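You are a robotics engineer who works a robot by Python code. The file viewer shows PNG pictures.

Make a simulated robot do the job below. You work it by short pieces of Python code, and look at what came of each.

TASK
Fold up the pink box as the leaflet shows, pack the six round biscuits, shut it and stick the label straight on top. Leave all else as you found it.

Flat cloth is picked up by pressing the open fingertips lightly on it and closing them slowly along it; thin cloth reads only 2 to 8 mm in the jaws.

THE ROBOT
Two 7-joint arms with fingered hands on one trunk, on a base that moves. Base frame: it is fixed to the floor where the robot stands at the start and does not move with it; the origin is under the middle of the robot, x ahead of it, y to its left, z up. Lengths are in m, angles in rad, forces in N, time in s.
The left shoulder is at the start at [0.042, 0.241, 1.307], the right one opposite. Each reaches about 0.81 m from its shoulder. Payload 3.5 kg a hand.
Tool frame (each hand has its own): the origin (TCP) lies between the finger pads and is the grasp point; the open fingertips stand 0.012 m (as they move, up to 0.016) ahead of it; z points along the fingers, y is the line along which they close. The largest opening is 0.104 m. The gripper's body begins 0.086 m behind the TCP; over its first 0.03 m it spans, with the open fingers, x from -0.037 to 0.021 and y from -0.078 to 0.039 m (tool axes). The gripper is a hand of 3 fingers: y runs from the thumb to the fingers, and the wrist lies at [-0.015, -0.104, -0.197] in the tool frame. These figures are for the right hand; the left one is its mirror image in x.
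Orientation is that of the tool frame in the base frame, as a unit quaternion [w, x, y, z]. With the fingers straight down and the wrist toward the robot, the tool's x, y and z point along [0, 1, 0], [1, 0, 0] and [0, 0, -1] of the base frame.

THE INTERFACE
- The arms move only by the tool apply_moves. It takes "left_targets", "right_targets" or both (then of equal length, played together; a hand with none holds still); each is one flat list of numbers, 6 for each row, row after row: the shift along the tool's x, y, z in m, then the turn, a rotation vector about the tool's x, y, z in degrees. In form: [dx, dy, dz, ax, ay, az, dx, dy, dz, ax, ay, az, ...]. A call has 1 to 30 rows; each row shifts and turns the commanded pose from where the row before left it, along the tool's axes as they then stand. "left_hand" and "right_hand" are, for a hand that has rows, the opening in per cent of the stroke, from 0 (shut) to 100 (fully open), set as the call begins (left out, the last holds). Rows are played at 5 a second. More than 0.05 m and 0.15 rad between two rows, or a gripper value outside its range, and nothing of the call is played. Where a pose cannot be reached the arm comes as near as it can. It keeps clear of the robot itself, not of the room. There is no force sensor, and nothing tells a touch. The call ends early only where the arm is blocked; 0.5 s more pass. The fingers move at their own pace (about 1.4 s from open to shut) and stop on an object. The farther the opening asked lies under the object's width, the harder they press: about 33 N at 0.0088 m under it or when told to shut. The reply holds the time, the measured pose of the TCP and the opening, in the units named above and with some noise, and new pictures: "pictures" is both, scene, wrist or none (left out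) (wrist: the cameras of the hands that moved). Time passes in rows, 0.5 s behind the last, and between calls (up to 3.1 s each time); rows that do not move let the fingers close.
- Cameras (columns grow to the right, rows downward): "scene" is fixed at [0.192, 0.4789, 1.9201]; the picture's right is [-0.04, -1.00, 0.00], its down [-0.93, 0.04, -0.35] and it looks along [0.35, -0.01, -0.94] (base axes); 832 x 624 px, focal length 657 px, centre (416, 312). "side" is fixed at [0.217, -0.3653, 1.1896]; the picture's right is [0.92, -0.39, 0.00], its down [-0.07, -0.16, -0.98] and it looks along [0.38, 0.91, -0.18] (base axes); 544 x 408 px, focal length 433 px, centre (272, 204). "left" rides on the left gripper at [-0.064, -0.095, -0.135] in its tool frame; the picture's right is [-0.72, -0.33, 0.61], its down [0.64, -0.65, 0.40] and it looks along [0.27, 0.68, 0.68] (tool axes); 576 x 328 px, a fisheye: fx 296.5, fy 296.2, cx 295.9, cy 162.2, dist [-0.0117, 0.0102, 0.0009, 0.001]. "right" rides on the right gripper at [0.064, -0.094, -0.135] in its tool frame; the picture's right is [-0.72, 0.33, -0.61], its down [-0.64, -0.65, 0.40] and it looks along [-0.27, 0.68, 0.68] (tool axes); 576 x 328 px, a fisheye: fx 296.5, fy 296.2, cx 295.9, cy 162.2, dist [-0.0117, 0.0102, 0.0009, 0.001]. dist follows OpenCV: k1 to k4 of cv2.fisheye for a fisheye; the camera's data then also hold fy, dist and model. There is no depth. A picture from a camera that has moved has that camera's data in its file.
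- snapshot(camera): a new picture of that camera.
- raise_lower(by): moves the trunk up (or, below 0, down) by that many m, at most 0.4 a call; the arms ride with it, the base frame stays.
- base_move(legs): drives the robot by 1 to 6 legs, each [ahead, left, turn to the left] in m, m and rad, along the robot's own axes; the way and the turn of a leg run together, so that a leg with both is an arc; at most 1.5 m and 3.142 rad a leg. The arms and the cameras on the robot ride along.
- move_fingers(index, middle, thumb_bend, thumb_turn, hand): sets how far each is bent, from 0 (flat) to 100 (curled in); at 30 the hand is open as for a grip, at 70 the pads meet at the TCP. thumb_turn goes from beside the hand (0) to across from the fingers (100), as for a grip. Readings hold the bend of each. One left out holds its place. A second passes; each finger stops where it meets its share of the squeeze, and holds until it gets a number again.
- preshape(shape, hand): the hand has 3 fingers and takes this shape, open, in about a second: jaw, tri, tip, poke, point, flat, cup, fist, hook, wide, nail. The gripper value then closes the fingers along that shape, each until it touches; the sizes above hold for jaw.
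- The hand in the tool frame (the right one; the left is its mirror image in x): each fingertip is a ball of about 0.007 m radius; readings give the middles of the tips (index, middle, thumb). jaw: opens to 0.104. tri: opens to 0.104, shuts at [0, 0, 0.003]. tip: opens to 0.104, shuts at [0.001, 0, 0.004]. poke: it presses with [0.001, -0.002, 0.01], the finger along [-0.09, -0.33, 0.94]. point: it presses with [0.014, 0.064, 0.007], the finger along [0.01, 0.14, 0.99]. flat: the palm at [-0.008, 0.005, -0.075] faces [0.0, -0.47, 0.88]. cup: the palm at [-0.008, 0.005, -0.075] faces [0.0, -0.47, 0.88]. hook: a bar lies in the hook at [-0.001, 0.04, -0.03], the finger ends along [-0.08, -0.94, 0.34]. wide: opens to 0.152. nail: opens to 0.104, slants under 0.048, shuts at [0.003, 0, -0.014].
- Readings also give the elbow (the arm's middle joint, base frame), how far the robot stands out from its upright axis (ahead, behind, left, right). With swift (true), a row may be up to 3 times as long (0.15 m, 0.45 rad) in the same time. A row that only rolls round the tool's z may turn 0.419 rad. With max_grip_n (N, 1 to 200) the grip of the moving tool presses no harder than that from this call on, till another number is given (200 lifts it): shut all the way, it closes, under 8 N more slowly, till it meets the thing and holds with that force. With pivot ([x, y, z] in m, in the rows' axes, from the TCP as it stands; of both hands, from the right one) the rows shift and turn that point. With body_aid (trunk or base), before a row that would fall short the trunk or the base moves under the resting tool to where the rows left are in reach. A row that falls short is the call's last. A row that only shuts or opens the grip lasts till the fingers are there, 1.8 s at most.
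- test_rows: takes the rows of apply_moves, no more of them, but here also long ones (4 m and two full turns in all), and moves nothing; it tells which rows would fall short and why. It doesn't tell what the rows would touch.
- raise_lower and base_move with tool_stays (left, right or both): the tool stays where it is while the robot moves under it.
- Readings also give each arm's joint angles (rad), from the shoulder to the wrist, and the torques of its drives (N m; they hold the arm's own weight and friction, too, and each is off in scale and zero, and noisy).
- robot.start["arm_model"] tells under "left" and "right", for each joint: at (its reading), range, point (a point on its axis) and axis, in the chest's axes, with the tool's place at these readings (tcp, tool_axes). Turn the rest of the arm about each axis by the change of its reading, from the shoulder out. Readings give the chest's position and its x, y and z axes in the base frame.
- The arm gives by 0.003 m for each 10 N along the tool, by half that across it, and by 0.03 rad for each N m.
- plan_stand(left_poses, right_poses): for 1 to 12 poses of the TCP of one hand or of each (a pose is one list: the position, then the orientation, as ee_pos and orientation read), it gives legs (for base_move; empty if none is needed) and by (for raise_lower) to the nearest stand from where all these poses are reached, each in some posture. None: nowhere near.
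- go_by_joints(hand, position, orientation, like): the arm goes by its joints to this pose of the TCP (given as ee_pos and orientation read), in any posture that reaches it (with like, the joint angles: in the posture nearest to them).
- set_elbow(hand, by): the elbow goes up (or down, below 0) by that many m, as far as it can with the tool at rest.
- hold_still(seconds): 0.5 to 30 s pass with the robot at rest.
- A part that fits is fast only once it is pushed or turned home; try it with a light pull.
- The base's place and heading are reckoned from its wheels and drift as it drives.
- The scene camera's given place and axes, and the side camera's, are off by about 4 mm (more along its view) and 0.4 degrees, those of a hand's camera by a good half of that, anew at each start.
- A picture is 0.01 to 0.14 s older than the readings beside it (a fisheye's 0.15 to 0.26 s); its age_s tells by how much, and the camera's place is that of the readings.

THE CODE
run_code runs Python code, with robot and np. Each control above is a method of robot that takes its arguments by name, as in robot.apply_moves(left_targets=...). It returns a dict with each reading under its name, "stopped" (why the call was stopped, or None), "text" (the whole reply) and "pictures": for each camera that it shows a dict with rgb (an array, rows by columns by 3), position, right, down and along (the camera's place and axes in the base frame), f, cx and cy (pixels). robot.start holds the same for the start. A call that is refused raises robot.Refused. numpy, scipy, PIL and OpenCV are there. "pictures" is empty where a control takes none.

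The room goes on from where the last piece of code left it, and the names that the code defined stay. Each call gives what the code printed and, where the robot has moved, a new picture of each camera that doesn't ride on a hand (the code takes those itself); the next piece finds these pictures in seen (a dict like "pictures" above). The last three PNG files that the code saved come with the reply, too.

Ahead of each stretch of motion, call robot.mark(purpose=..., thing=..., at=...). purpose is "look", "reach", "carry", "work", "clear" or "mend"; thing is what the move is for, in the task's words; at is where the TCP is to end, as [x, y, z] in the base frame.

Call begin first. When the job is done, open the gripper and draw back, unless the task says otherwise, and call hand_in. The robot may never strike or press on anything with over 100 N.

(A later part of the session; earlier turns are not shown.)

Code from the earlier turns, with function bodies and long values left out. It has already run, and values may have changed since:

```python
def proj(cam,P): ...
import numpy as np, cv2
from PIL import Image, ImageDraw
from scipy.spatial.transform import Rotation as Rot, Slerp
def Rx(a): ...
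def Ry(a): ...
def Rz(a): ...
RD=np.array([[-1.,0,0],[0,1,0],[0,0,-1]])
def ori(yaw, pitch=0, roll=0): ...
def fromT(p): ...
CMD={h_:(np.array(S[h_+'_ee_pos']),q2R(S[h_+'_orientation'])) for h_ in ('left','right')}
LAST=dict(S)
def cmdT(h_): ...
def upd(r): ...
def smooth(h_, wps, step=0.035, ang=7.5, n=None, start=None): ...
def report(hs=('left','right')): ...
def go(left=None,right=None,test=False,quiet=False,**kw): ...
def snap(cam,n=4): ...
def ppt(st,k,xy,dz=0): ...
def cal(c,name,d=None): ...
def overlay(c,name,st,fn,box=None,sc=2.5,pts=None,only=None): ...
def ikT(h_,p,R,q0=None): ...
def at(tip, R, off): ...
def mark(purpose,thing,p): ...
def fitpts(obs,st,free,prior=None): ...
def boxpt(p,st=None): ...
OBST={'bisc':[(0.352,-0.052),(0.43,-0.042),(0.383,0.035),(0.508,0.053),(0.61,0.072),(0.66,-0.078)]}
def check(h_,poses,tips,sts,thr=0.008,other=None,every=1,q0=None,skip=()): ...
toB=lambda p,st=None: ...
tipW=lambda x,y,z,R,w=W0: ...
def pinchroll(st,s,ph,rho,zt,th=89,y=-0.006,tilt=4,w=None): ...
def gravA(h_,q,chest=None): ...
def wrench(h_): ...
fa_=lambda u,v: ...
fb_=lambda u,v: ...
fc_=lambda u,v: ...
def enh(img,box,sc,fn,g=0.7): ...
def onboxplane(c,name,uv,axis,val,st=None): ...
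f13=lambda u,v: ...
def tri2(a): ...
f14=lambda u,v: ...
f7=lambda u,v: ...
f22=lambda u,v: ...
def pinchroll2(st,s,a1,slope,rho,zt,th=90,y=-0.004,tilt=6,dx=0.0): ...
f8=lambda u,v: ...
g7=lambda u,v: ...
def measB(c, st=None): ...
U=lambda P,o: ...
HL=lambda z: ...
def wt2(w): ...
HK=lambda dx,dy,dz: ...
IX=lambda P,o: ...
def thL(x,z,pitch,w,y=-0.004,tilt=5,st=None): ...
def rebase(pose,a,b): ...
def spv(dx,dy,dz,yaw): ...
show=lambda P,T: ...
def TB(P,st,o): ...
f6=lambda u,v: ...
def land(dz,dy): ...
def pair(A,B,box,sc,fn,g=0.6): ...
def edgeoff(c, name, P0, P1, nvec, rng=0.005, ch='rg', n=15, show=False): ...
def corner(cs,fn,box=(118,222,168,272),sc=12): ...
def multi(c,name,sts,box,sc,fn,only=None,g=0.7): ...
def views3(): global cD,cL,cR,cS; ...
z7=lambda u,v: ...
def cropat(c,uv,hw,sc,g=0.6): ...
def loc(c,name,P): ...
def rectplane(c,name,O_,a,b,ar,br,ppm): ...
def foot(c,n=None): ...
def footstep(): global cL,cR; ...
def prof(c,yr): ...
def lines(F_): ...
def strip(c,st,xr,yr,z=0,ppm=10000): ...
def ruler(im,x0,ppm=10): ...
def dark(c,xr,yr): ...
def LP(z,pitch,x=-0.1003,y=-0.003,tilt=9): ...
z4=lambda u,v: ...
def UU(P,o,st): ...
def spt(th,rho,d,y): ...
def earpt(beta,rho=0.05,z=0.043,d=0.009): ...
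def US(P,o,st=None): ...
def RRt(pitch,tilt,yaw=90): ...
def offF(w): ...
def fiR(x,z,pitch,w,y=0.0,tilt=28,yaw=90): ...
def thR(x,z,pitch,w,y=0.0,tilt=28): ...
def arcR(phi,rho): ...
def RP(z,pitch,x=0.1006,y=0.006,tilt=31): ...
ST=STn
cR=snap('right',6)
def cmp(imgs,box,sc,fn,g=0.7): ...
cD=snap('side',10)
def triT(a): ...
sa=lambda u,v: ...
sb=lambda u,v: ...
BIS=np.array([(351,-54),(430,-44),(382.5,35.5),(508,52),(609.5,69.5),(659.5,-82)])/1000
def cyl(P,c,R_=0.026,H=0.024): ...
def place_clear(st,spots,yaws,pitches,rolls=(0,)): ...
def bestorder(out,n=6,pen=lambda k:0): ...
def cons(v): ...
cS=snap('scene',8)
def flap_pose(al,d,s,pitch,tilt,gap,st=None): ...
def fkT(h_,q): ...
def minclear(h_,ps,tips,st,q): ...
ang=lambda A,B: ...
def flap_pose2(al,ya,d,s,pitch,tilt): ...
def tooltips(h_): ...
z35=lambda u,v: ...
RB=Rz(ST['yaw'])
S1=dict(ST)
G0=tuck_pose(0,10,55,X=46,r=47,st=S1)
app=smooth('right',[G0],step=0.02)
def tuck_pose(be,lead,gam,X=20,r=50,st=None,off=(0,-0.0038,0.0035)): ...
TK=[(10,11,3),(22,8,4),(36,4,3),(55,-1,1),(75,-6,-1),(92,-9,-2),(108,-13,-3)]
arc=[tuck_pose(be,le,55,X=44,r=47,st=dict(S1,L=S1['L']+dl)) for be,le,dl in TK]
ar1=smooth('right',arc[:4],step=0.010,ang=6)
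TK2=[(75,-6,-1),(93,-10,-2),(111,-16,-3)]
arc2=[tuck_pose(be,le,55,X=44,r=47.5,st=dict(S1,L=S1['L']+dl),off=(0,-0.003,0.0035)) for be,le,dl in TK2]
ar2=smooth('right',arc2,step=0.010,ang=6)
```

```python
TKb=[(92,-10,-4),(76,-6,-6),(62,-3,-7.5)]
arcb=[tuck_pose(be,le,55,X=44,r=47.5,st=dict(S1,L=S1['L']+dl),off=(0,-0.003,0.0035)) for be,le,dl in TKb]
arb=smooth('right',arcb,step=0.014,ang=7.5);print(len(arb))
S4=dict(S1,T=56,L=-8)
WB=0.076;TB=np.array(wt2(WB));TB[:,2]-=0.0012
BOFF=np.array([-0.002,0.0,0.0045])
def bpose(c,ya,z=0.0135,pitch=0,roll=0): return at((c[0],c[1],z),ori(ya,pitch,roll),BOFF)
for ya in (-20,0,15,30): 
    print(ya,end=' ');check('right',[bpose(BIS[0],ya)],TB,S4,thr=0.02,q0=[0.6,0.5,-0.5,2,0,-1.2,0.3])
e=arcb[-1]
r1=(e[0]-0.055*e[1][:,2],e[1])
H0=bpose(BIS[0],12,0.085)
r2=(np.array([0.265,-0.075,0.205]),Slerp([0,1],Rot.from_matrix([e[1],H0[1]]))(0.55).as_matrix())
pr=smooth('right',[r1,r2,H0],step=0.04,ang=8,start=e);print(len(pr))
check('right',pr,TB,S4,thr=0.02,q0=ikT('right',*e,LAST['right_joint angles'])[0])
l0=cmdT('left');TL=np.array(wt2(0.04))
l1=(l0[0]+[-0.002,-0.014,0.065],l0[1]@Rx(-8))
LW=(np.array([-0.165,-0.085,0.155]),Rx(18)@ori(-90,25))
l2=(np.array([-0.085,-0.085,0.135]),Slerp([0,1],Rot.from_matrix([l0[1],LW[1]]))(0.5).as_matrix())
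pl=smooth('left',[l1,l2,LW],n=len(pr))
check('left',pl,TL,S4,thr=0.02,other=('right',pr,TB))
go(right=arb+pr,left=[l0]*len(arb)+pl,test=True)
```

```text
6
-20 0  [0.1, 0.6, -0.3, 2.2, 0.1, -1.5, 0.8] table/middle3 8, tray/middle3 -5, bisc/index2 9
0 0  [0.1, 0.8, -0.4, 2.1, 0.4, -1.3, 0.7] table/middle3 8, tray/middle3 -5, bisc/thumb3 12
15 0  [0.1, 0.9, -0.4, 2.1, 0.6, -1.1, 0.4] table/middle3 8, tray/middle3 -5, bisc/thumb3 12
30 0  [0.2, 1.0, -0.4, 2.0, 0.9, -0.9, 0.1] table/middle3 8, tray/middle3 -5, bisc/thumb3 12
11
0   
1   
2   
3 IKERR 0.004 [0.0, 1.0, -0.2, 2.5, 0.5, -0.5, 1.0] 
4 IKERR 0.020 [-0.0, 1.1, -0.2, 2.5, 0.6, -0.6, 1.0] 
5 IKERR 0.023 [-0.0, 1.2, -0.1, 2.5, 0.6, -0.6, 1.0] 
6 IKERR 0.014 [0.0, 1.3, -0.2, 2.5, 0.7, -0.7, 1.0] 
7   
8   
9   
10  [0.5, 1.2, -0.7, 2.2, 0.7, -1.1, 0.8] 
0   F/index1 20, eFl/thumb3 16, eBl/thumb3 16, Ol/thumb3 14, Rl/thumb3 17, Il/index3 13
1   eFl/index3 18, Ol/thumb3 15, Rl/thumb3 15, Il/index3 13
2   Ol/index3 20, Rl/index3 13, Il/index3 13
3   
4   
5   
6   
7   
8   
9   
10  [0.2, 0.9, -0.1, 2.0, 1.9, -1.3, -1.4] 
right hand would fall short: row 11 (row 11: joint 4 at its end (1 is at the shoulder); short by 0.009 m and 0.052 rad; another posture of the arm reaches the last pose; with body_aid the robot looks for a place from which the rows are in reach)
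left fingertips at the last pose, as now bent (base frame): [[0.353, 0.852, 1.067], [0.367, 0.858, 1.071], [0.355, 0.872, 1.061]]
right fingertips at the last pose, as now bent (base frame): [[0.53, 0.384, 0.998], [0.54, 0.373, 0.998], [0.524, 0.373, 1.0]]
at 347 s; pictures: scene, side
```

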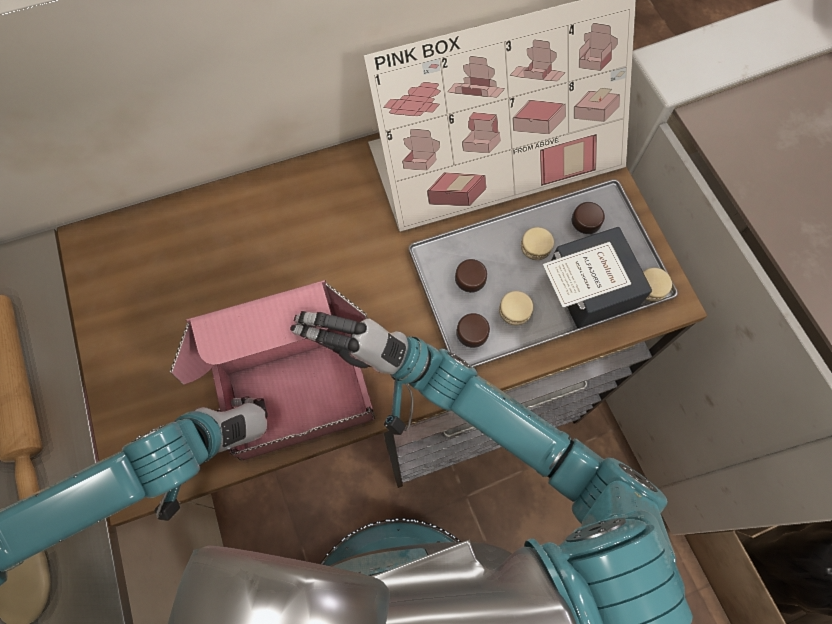

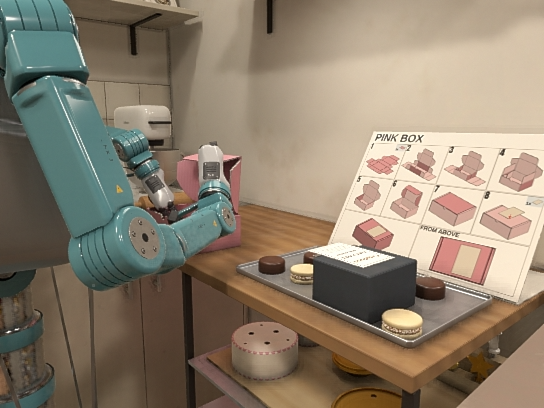

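```python
r1=(e[0]-0.05*e[1][:,2]+[0.006,0.006,0.004],e[1])
H0=bpose(BIS[0],8,0.075)
r2=(np.array([0.255,-0.012,0.205]),Slerp([0,1],Rot.from_matrix([e[1],H0[1]]))(0.55).as_matrix())
pr=smooth('right',[r1,r2,H0],step=0.04,ang=8,start=e);print(len(pr))
check('right',pr,TB,S4,thr=0.025,q0=ikT('right',*e,LAST['right_joint angles'])[0])
pl=smooth('left',[l1,l2,LW],n=len(pr))
go(right=arb+pr,left=[l0]*len(arb)+pl,test=True)
```

```text
11
0   
1   
2   
3   
4   
5   
6   
7   
8   
9   
10  [0.6, 1.2, -0.8, 2.2, 0.7, -1.1, 0.9] 
every row is in reach
left fingertips at the last pose, as now bent (base frame): [[0.353, 0.852, 1.067], [0.367, 0.858, 1.071], [0.355, 0.872, 1.061]]
right fingertips at the last pose, as now bent (base frame): [[0.531, 0.384, 0.988], [0.539, 0.373, 0.988], [0.523, 0.374, 0.99]]
at 347 s; pictures: scene, side
```

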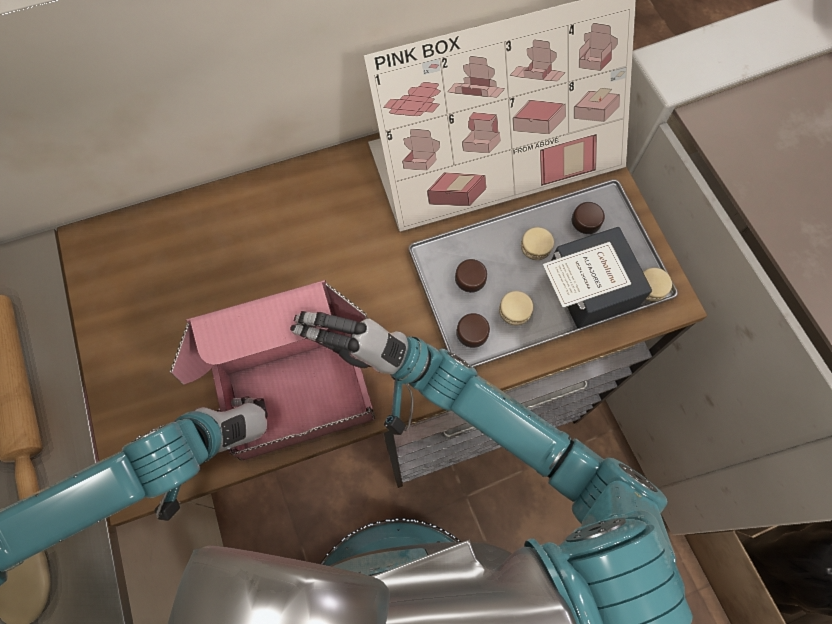

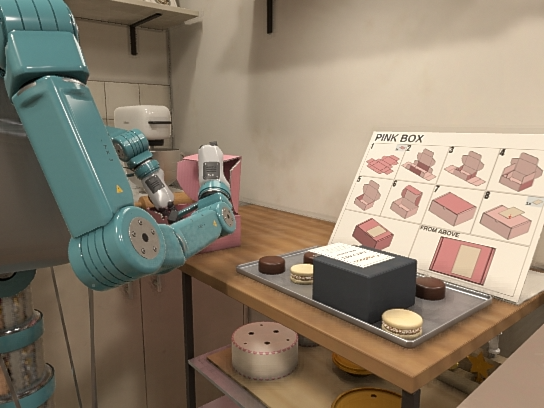

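```python
mark('clear','pink box: tuck of the lid',r1[0])
go(right=arb,quiet=True)
mark('reach','round biscuit 1',bpose(BIS[0],8)[0])
go(right=[e]+pr,left=[l0]+pl,right_hand=WB/0.152*100,left_hand=0.04/0.152*100)
views3();print((tooltips('right')*1000).round(1))
multi(cS,'scene',[None,S4],(160,225,410,465),3.5,'a.png')
def circ(c,z,r=0.026,n=36): return [(c[0]+r*np.cos(a),c[1]+r*np.sin(a),z) for a in np.linspace(0,2*np.pi,n,endpoint=False)]
def bisov(c,name,cs,box,sc,fn=None,g=0.8,zs=(0.0,0.024)):
    cc=dict(c);cc['rgb']=(255*(c['rgb']/255.)**g).astype(np.uint8)
    im=overlay(cc,name,None,None,box,sc);d=ImageDraw.Draw(im,'RGBA');k=cal(c,name)
    for b in cs:
        z0=b[2] if len(b)>2 else 0
        for z in zs:
            uv=(proj(k,fromT(np.array(circ(b,z0+z))))+.5-np.array(box[:2]))*sc;d.line([tuple(x) for x in uv]+[tuple(uv[0])],fill=(0,255,255,200),width=1)
    if fn: im.save(fn)
    return im
bisov(cR,'right',BIS,(0,0,576,328),3,'b.png')
```

```text
left tcp [-165.8  -84.8  153.3] err [-0.8  0.2 -1.7] rot [ 0.1  0.1 -0.2] w 0.0394 wide [55.0, 55.0, 55.0, 100.0]
   tips [[-139.6, -93.0, 158.4], [-139.8, -76.8, 164.6], [-190.0, -80.1, 140.1]] q [0.99, 1.38, -1.22, 1.96, 2.49, -0.82, -1.78] elb [-464.0, -355.0, 353.0]
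right tcp [349.8 -53.9  81.6] err [0.8 0.3 2.1] rot [ 0.  -0.  -0.1] w 0.0766 wide [41.0, 41.0, 41.0, 99.0]
   tips [[336.7, -9.7, 77.8], [354.6, -7.9, 77.5], [356.1, -100.0, 77.7]] q [0.43, 1.15, -0.64, 2.25, 0.66, -1.17, 0.82] elb [574.0, -354.0, 276.0]
[[  6.9  45.6   3.8]
 [-11.   45.    4.1]
 [  0.1 -46.5   3.9]]
at 353 s; pictures: scene, side, a.png, b.png
```

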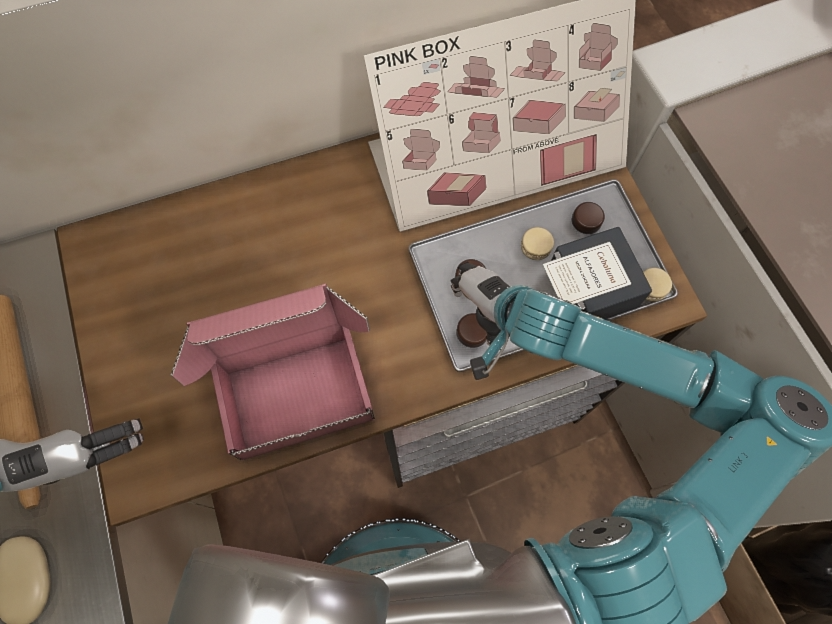

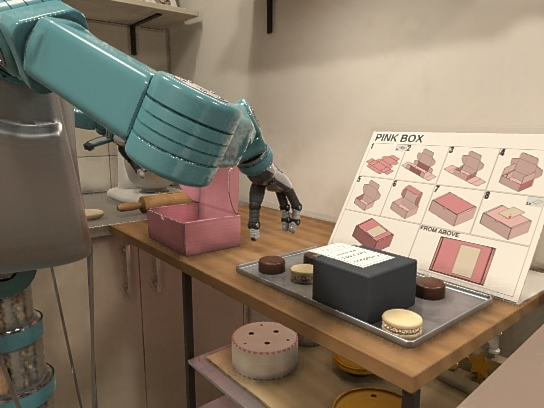

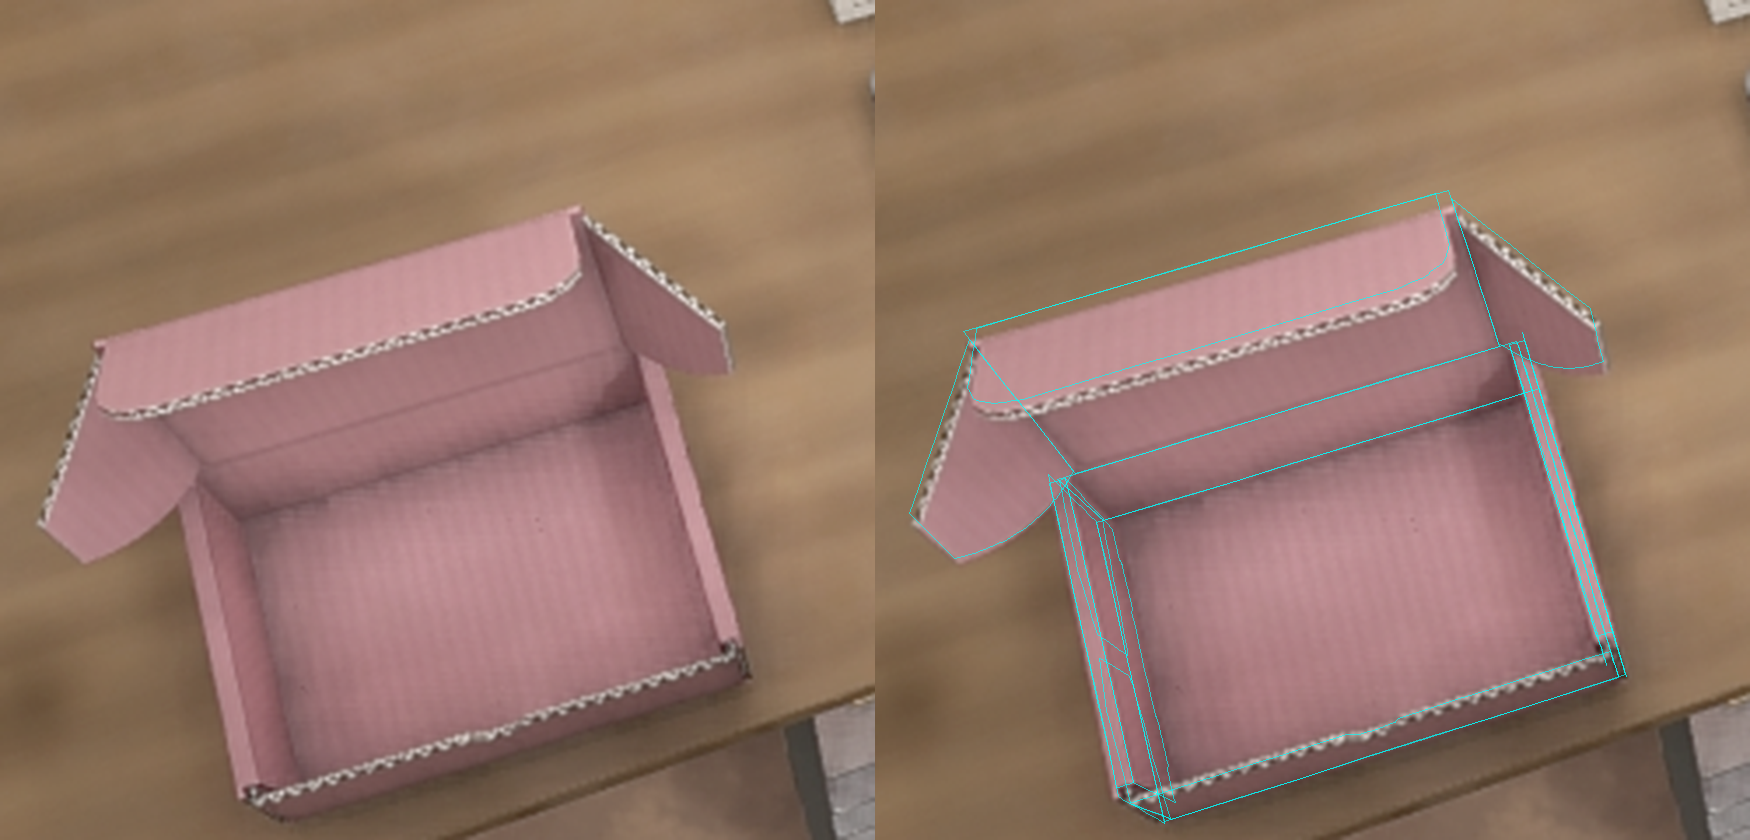

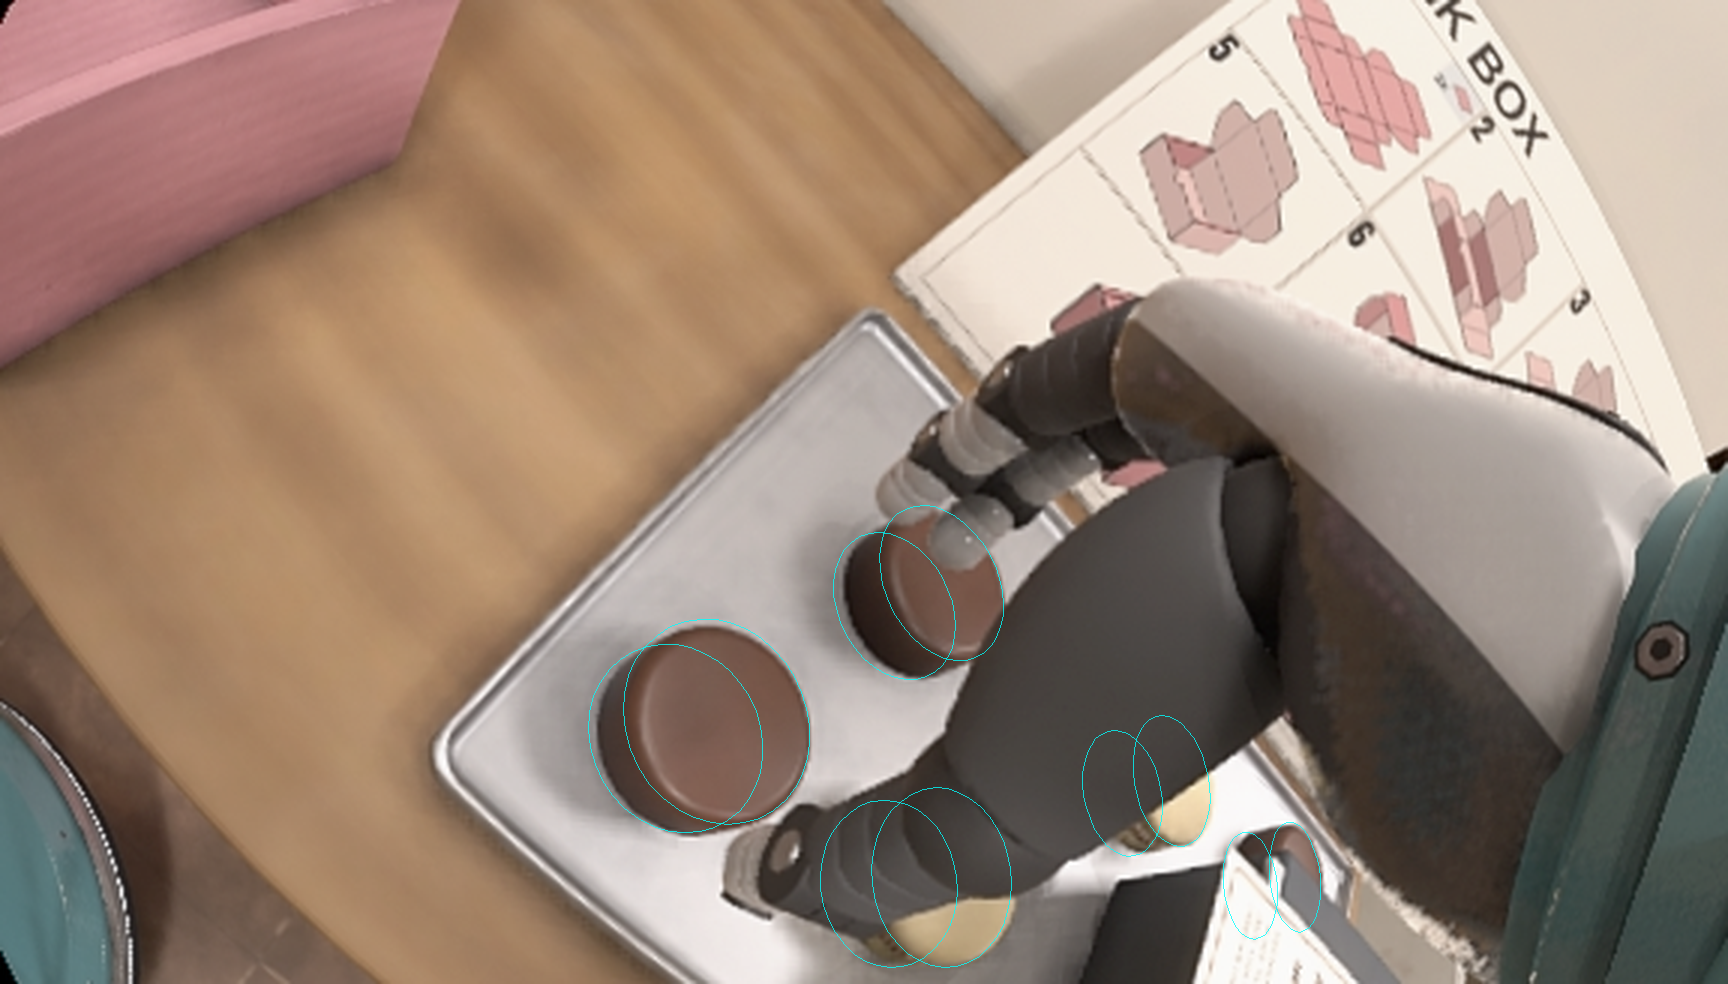

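```python
z35=lambda u,v:(160+u/3.5-.5,225+v/3.5-.5)
obs=[(cS,'scene','L',(-93,279),z35(97,344)),(cS,'scene','L',(93,279),z35(581,208)),(cS,'scene','fl',(-156.8,250),z35(41,522)),(cS,'scene','fl',(-156.8,203),z35(85,562)),
(cS,'scene','fr',(156.8,203),z35(732,374)),(cS,'scene','fr',(156.8,250),z35(723,325)),(cS,'scene','F',(100.7,-142.7),z35(738,657)),(cS,'scene','F',(-100.7,-142.7),z35(254,802)),(cS,'scene','base',(-102,-70),z35(288,822)),(cS,'scene','base',(102,-70),z35(749,678)),(cS,'scene','B',(-93,143),z35(200,470)),
(cS,'scene','T',(-66,346.5),z35(150,412)),(cS,'scene','T',(66,346.5),z35(528,300))]
ST=fitpts(obs,dict(S4,L=-5),['x','y','yaw','L','fr','fl','F','T']);RB=Rz(ST['yaw'])
BIS[0]+=[0.001,0];BIS[2]+=[0.001,0]
SPOT=[(-0.054,0.003),(0,0.003),(0.054,0.003)]
THOLD=np.array(wt2(0.051));TREL=np.array(wt2(0.064))
def carry(start,spot,zc,ya=0):
    R1=RB@ori(ya)
    q=lambda x,y,z,R:at(boxpt((x,y,z)),R,BOFF)
    Rm=Slerp([0,1],Rot.from_matrix([start[1],R1]))(0.75).as_matrix()
    x=spot[0]
    w=[q(0.185,-0.040,0.101,Rm),q(0.105,-0.047,0.101,R1)]
    if x<0.03: w+=[q(0.5*(x+0.08),-0.026,0.099,R1)]
    w+=[q(x+0.003,spot[1]-0.008,0.088,R1),q(x,spot[1],0.06,R1),q(x,spot[1],zc,R1)]
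    return w
G=bpose(BIS[0],8)
import copy
CH0=np.array(LAST['chest position']).copy();LAST['chest position']=CH0+[0,0,0.075]
st_=(G[0]+[0,0,0.075],G[1]);pc=smooth('right',carry(st_,SPOT[0],0.0135),step=0.04,start=st_)
OB=OBST['bisc'];OBST['bisc']=[]
check('right',pc,TREL,ST,thr=0.02,other=('left',(cmdT('left')[0]+[0,0,0.075],cmdT('left')[1]),TL),skip=('base','table'))
print([ (toB(p[0])*1000).round().tolist() for p in pc])
LAST['chest position']=CH0;OBST['bisc']=OB
```

```text
{'x': 56.5, 'y': -60.9, 'yaw': -2.3, 'L': -5.3, 'fr': 52.9, 'fl': 53.6, 'F': 85.9, 'T': 51.9} res [-1.  -0.1  0.2 -0.6 -0.1  0.7 -0.3  0.5  0.3 -0.2 -0.1  0.3 -0.7 -0.1 -0.2  0.4  1.2 -1.1 -0.8  0.4  0.8  0.3  1.2 -1.  -0.5  0.7]
0   
1   
2   
3   fr/index1 15
4   fr/index1 15
5   Or/middle3 18, Rr/middle3 18, Ir/middle3 18
6   F/thumb3 20
7   F/thumb3 20
8   
9   L/index1 17
10   B/index2 8, L/index1 7
11  [0.7, 0.0, -1.3, 1.5, -0.0, -1.5, 1.4] F/thumb1 19, B/index1 7, L/index1 14
[[262.0, -6.0, 99.0], [230.0, -25.0, 103.0], [196.0, -38.0, 105.0], [161.0, -43.0, 106.0], [124.0, -46.0, 106.0], [87.0, -46.0, 105.0], [51.0, -38.0, 105.0], [15.0, -27.0, 104.0], [-27.0, -16.0, 100.0], [-53.0, -4.0, 92.0], [-56.0, 3.0, 55.0], [-56.0, 3.0, 18.0]]
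at 353 s; pictures: none, as the robot has not moved
```

```python
SPOT=[(-0.054,-0.002),(0,-0.002),(0.054,-0.002)]
G=bpose(BIS[0],8,0.0125)
rows=[(G[0]+[0,0,0.032],G[1]),(G[0]+[0,0,0.011],G[1]),G]
go(right=rows,right_hand=0.068/0.152*100,quiet=True)
go(right=[G],right_hand=0,max_grip_n=8)
print(wrench('right')[0],(tooltips('right')*1000).round(1))
cR=snap('right',3);bisov(cR,'right',BIS[:1],(120,80,420,328),4,'b.png')
```

```text
right tcp [349.1 -54.7  17.6] err [-0.9 -0.4  0.6] rot [ 0.   0.  -0.1] w 0.0443 wide [53.0, 54.0, 52.0, 100.0]
   tips [[339.5, -26.1, 13.7], [356.9, -25.2, 13.2], [353.6, -85.7, 14.6]] q [0.32, 1.08, -0.7, 2.13, 0.51, -1.03, 0.81] elb [564.0, -363.0, 248.0]
[-0.5  0.8 -1.8] [[  5.6  29.6   3.9]
 [-11.8  28.1   4.4]
 [ -0.2 -31.4   3. ]]
at 356 s; pictures: scene, side, b.png
```

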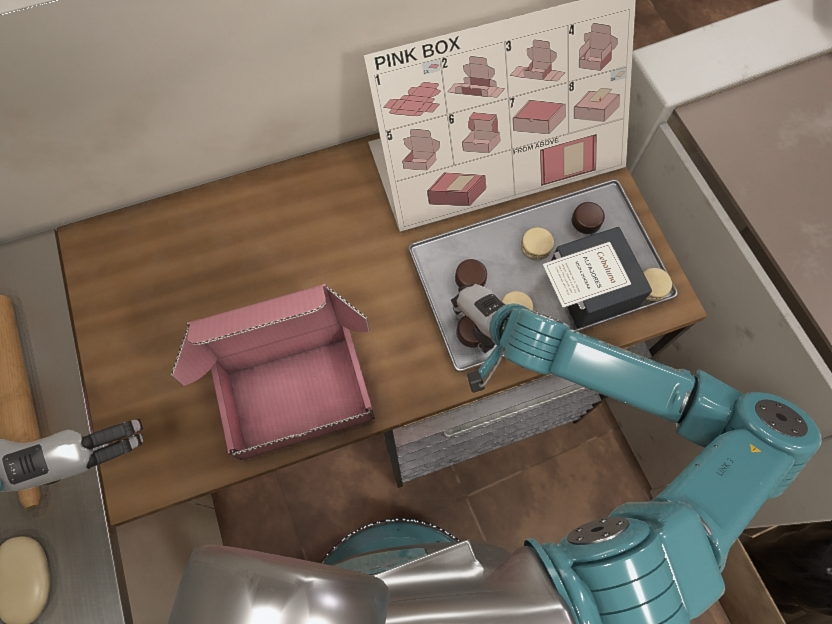

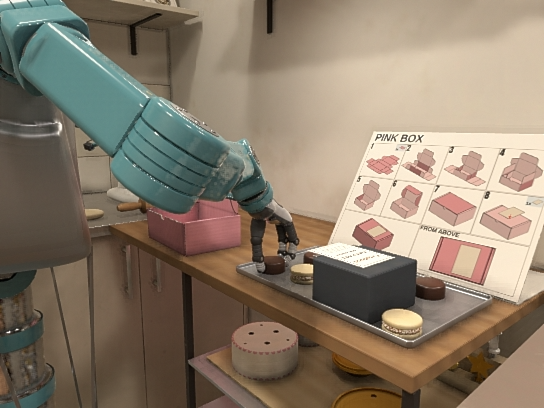

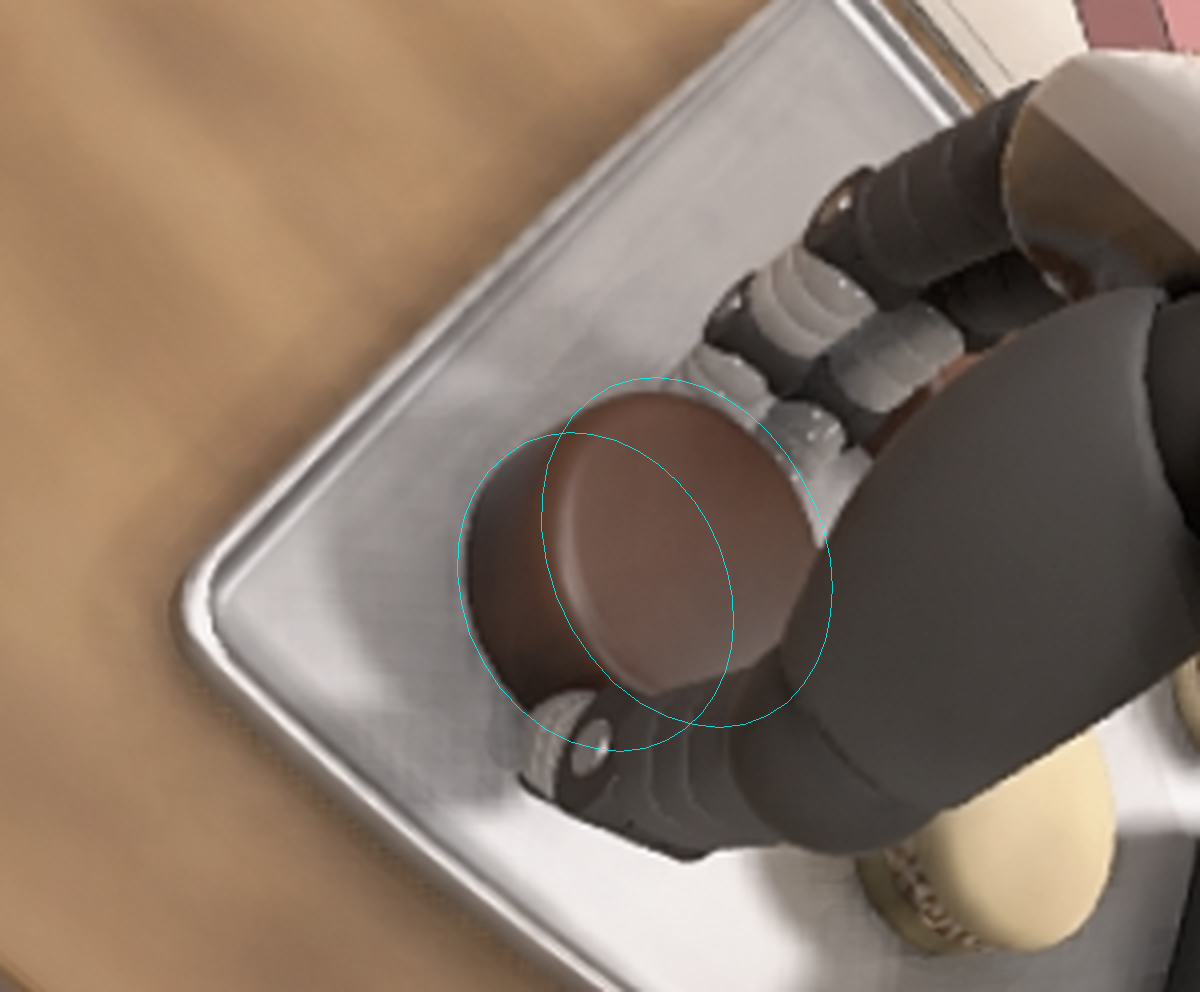

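```python
cRg=cR
mark('carry','round biscuit 1',boxpt((SPOT[0][0],SPOT[0][1],0.017)))
upd(robot.raise_lower(by=0.075));report()
print(cmdT('right')[0],cmdT('left')[0],LAST['chest position'])
cR=snap('right',3);cmp([cRg['rgb'],cR['rgb']],(180,120,380,320),4,'b.png')
```

```text
left tcp [-164.4  -85.5  228.2] err [ 0.6 -0.5 73.2] rot [0. 0. 0.] w 0.0394 wide [55.0, 55.0, 55.0, 100.0]
   tips [[-138.2, -93.5, 233.3], [-138.5, -77.3, 239.5], [-188.7, -80.8, 214.9]] q [0.4, 1.19, -0.49, 1.91, 2.2, -1.01, -1.56] elb [-450.0, -367.0, 365.0]
right tcp [350.2 -53.6  90.5] err [ 0.2  0.7 73.5] rot [-0.1  0.1 -0.1] w 0.0432 wide [53.0, 54.0, 53.0, 100.0]
   tips [[340.6, -25.0, 86.6], [357.0, -25.0, 86.9], [354.7, -84.6, 87.5]] q [0.2, 0.96, -0.53, 2.09, 0.52, -1.09, 0.66] elb [543.0, -379.0, 292.0]
[ 0.35   -0.0543  0.017 ] [-0.165 -0.085  0.155] [0.0645, 0.5357, 1.3817]
at 357 s; pictures: scene, side, b.png
```

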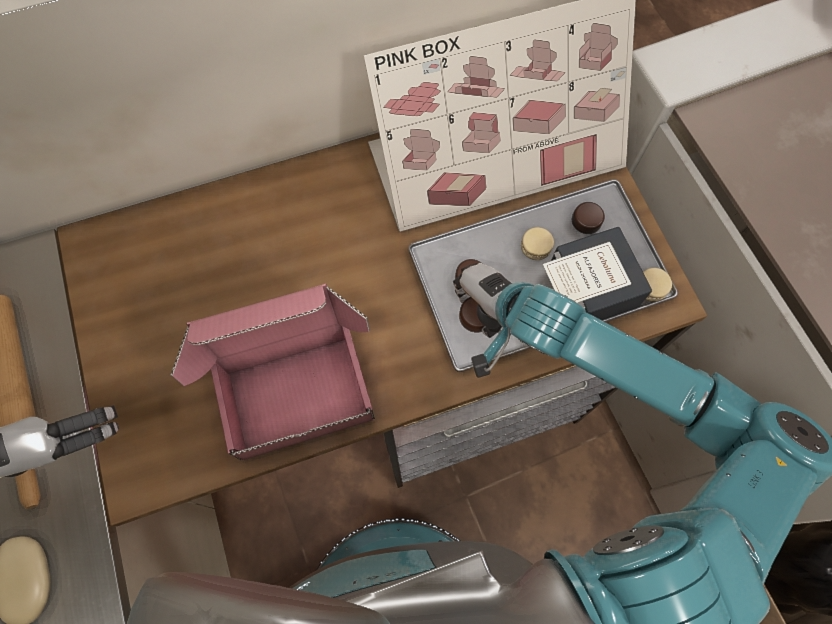

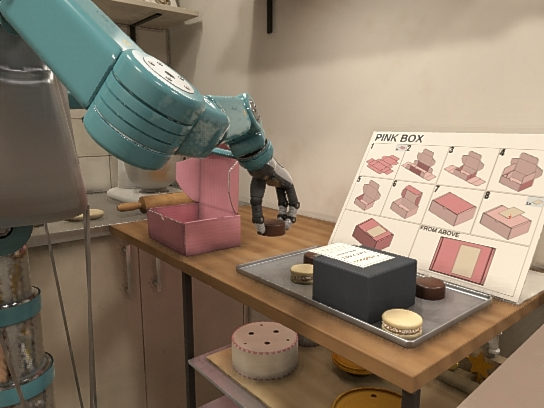

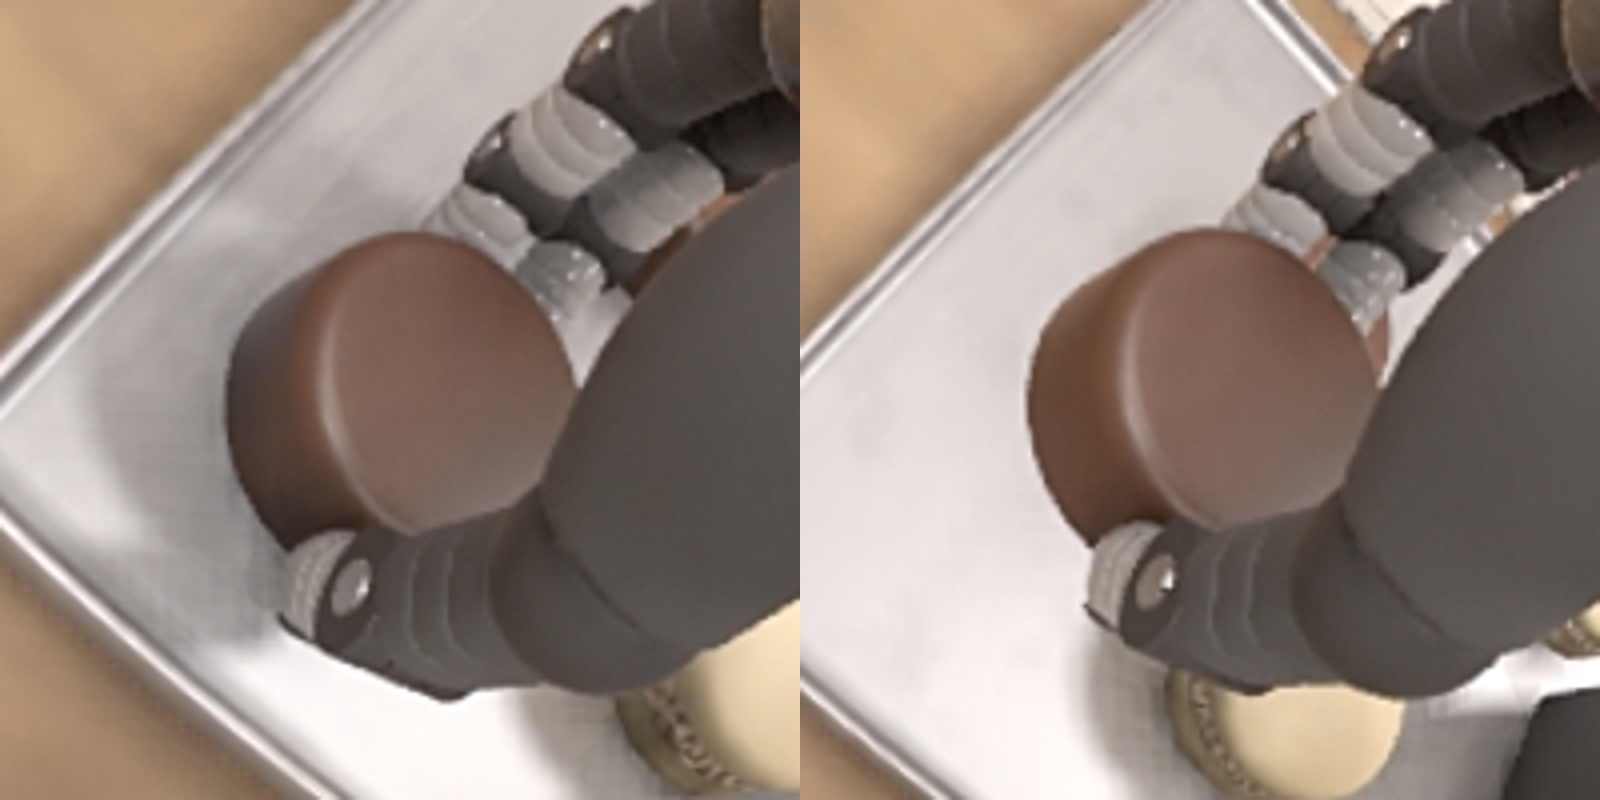

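```python
for h_ in ('left','right'): CMD[h_]=(CMD[h_][0]+[0,0,0.0745],CMD[h_][1])
BOFF=np.array([-0.0025,-0.001,0.0045])
def carry_rows(spot,zc,ya=0,pre=()):
    st_=cmdT('right');w=carry(st_,spot,zc,ya);f=w[-1]
    w=list(pre)+w[:-2]+[(f[0]+[0,0,0.026],f[1])]
    return smooth('right',w,step=0.04)+[(f[0]+[0,0,0.009],f[1]),(f[0]+[0,0,0.002],f[1]),f]
pc=carry_rows(SPOT[0],0.0128)
OBST['bisc']=[tuple(b) for b in BIS[1:]]
check('right',pc,THOLD,ST,thr=0.014,skip=('base','table'))
go(right=pc)
print(wrench('right')[0]);views3()
B1_=boxpt((SPOT[0][0],SPOT[0][1],0))
bisov(cR,'right',[B1_],(0,0,576,328),3,'b.png')
```

```text
0   
1   
2   
3   fr/index1 13
4   
5   
6   
7   
8   
9   
10   B/index1 13, L/index1 13
11   B/index1 13
12   B/index1 13
13  [0.6, -0.0, -1.3, 1.4, -0.1, -1.5, 1.3] B/index1 13
right tcp [  0.2 -59.3  14.9] err [ 0.2  0.3 -2.4] rot [-0.1 -0.1 -0.1] w 0.0431 wide [53.0, 55.0, 53.0, 100.0]
   tips [[-4.0, -30.9, 10.7], [12.0, -32.4, 11.3], [-0.9, -90.7, 12.0]] q [0.58, -0.03, -1.24, 1.43, -0.11, -1.45, 1.28] elb [269.0, -272.0, 218.0]
[-0.8  0.6 -1.9]
at 360 s; pictures: scene, side, b.png
```

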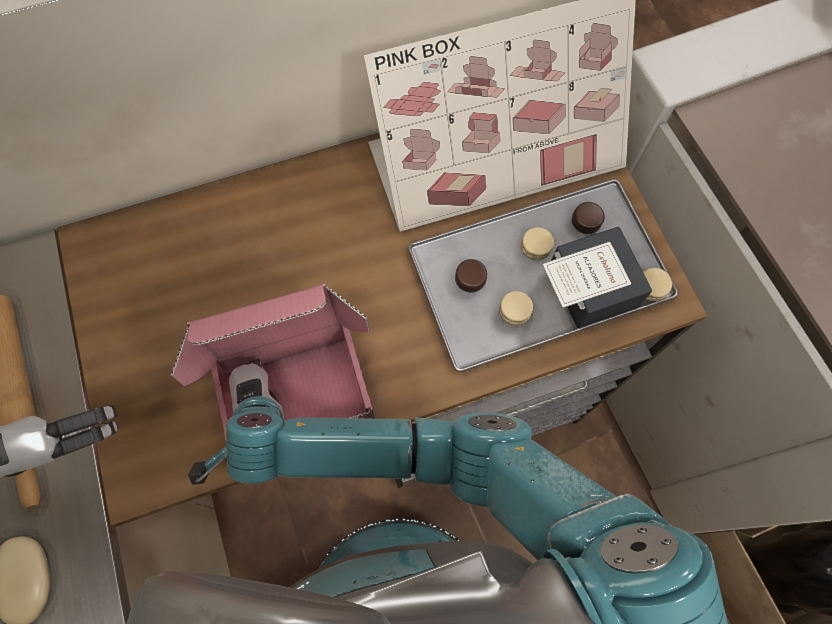

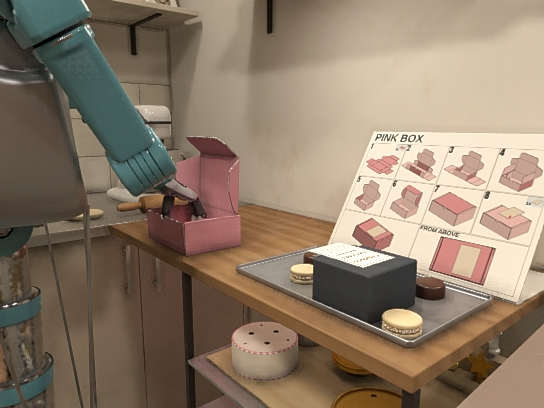

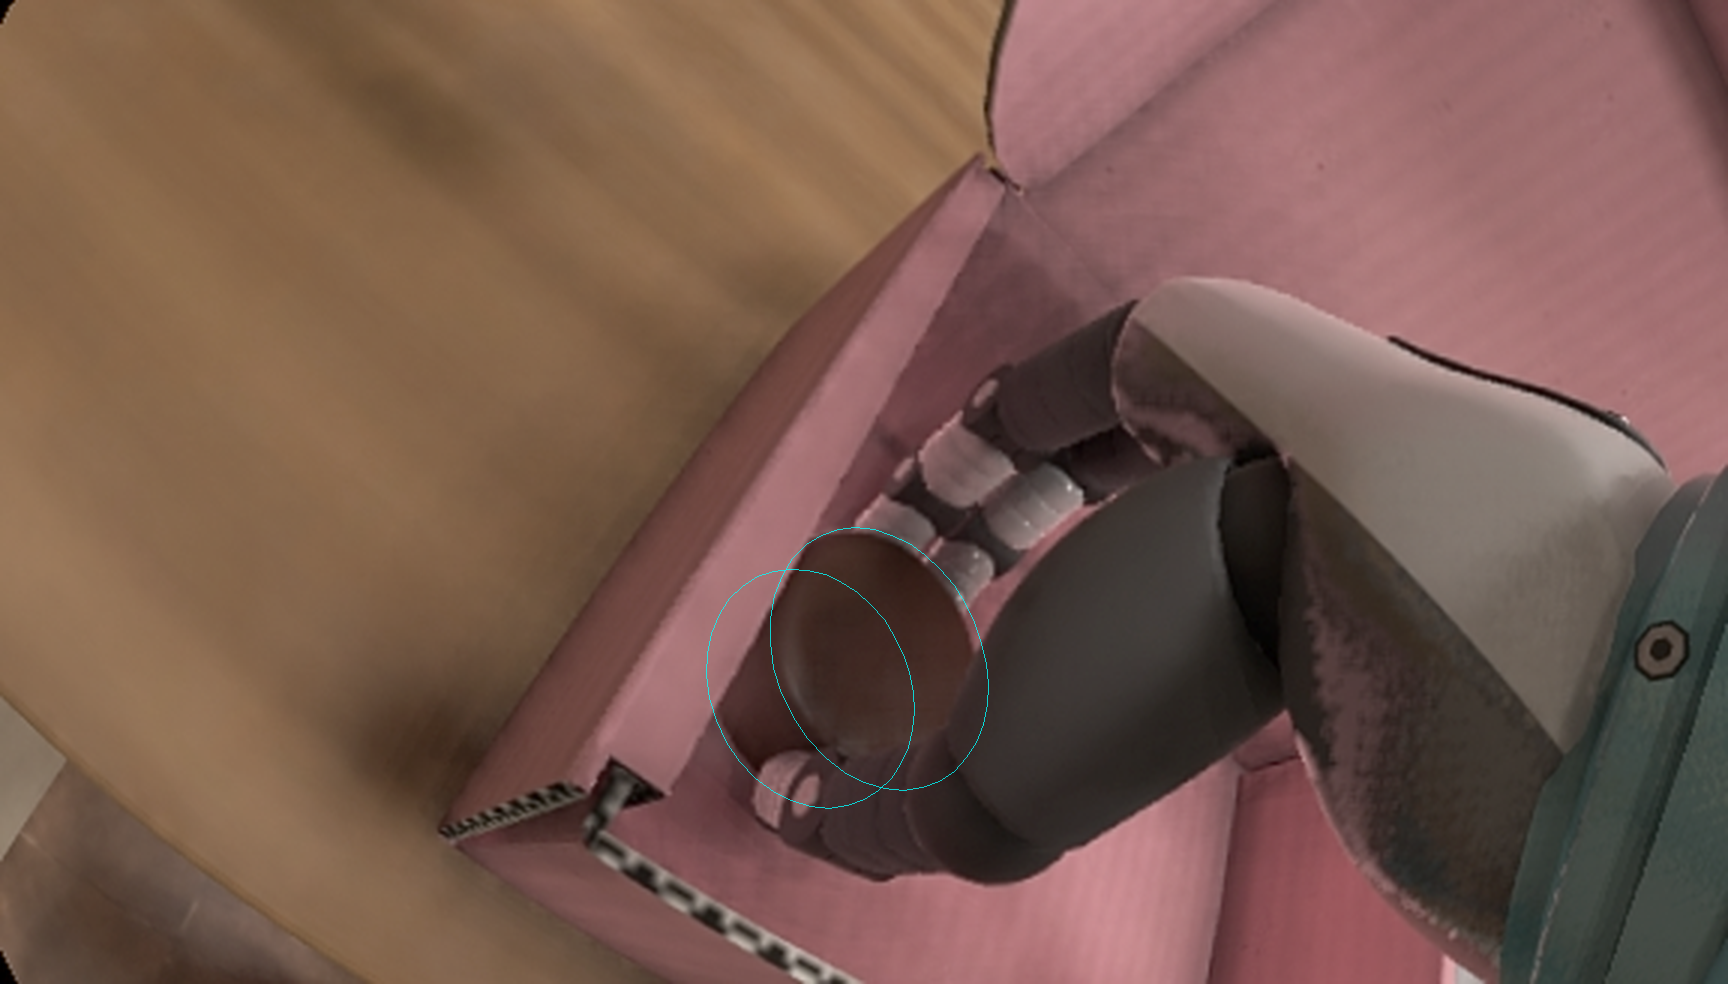

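```python
CMD['right']=(CMD['right'][0]-[0,0,0.0012],CMD['right'][1])
WO=0.066;TO=np.array(wt2(WO))
def fetch_rows(G,spot,via=(),zt=0.098):
    c=cmdT('right');R1=c[1];x=spot[0]
    q=lambda x,y,z,R:at(boxpt((x,y,z)),R,BOFF)
    sl=Slerp([0,1],Rot.from_matrix([R1,G[1]]))
    w=[q(x,spot[1]-0.002,0.066,R1),q(x+0.008,spot[1]-0.012,0.092,R1)]
    if x<0.03: w+=[q(0.5*(x+0.09),-0.034,zt,R1)]
    w+=[q(0.105,-0.054,zt,R1),q(0.180,-0.050,zt-0.003,sl(0.25).as_matrix())]
    w+=list(via)+[(G[0]+[-0.004,-0.002,0.05],G[1]),(G[0]+[0,0,0.026],G[1])]
    return smooth('right',w,step=0.042)+[(G[0]+[0,0,0.008],G[1]),G]
G=bpose(BIS[2],-5,0.0125)
pf=fetch_rows(G,SPOT[0]);print(len(pf))
OBST['bisc']=[tuple(BIS[i]) for i in (1,3,4,5)]
check('right',pf,TO,ST,thr=0.012,skip=('base','table','tray'))
go(right=pf,test=True)
```

```text
16
0   L/index1 12
1   
2   
3   
4   
5   
6   
7   
8   
9   
10   
11   
12   
13   
14   
15  [0.6, 0.8, -1.0, 1.5, 0.5, -0.9, 0.9] 
every row is in reach
right fingertips at the last pose, as now bent (base frame): [[0.654, 0.386, 0.927], [0.657, 0.369, 0.927], [0.598, 0.368, 0.928]]
at 360 s; pictures: scene, side
```

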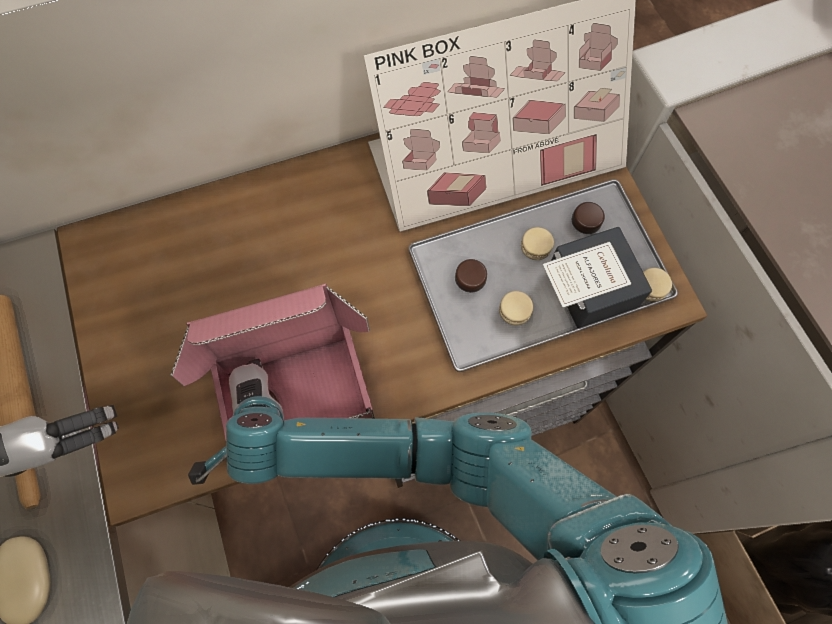

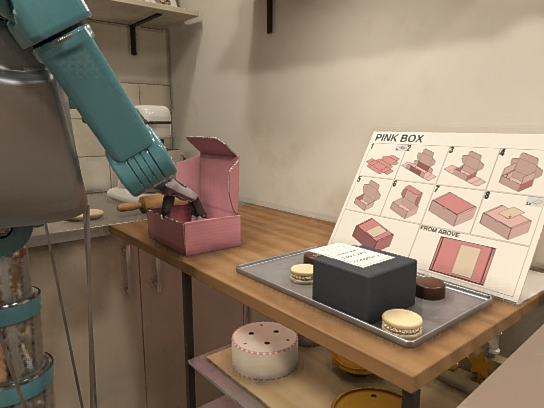

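```python
def release(n):
    c=cmdT('right');mark('clear','round biscuit %d'%n,c[0]+[0,0,0.075])
    go(right=[c],right_hand=WO/0.152*100,quiet=True)
    w=LAST['right_grip_width'];print('released w',w,LAST['right_bend']);return w>0.058
if release(1):
    mark('reach','round biscuit 2',G[0])
    go(right=pf)
    views3()
    a=bisov(cR,'right',[BIS[2]],(120,80,420,328),3);b=bisov(cS,'scene',[B1_],(160,255,410,465),3.5)
    a.save('b.png');multi(cS,'scene',[ST],(160,255,410,465),4,'a.png');b.save('c.png')
```

```text
released w 0.0644 [45.0, 45.0, 46.0, 99.0]
Traceback (most recent call last):
  File "code293", line 7, in <module>
    go(right=pf)
    ~~^^^^^^^^^^
Refused: row 11 steps farther than a row can; nothing moved
at 362 s; pictures: scene, side
```

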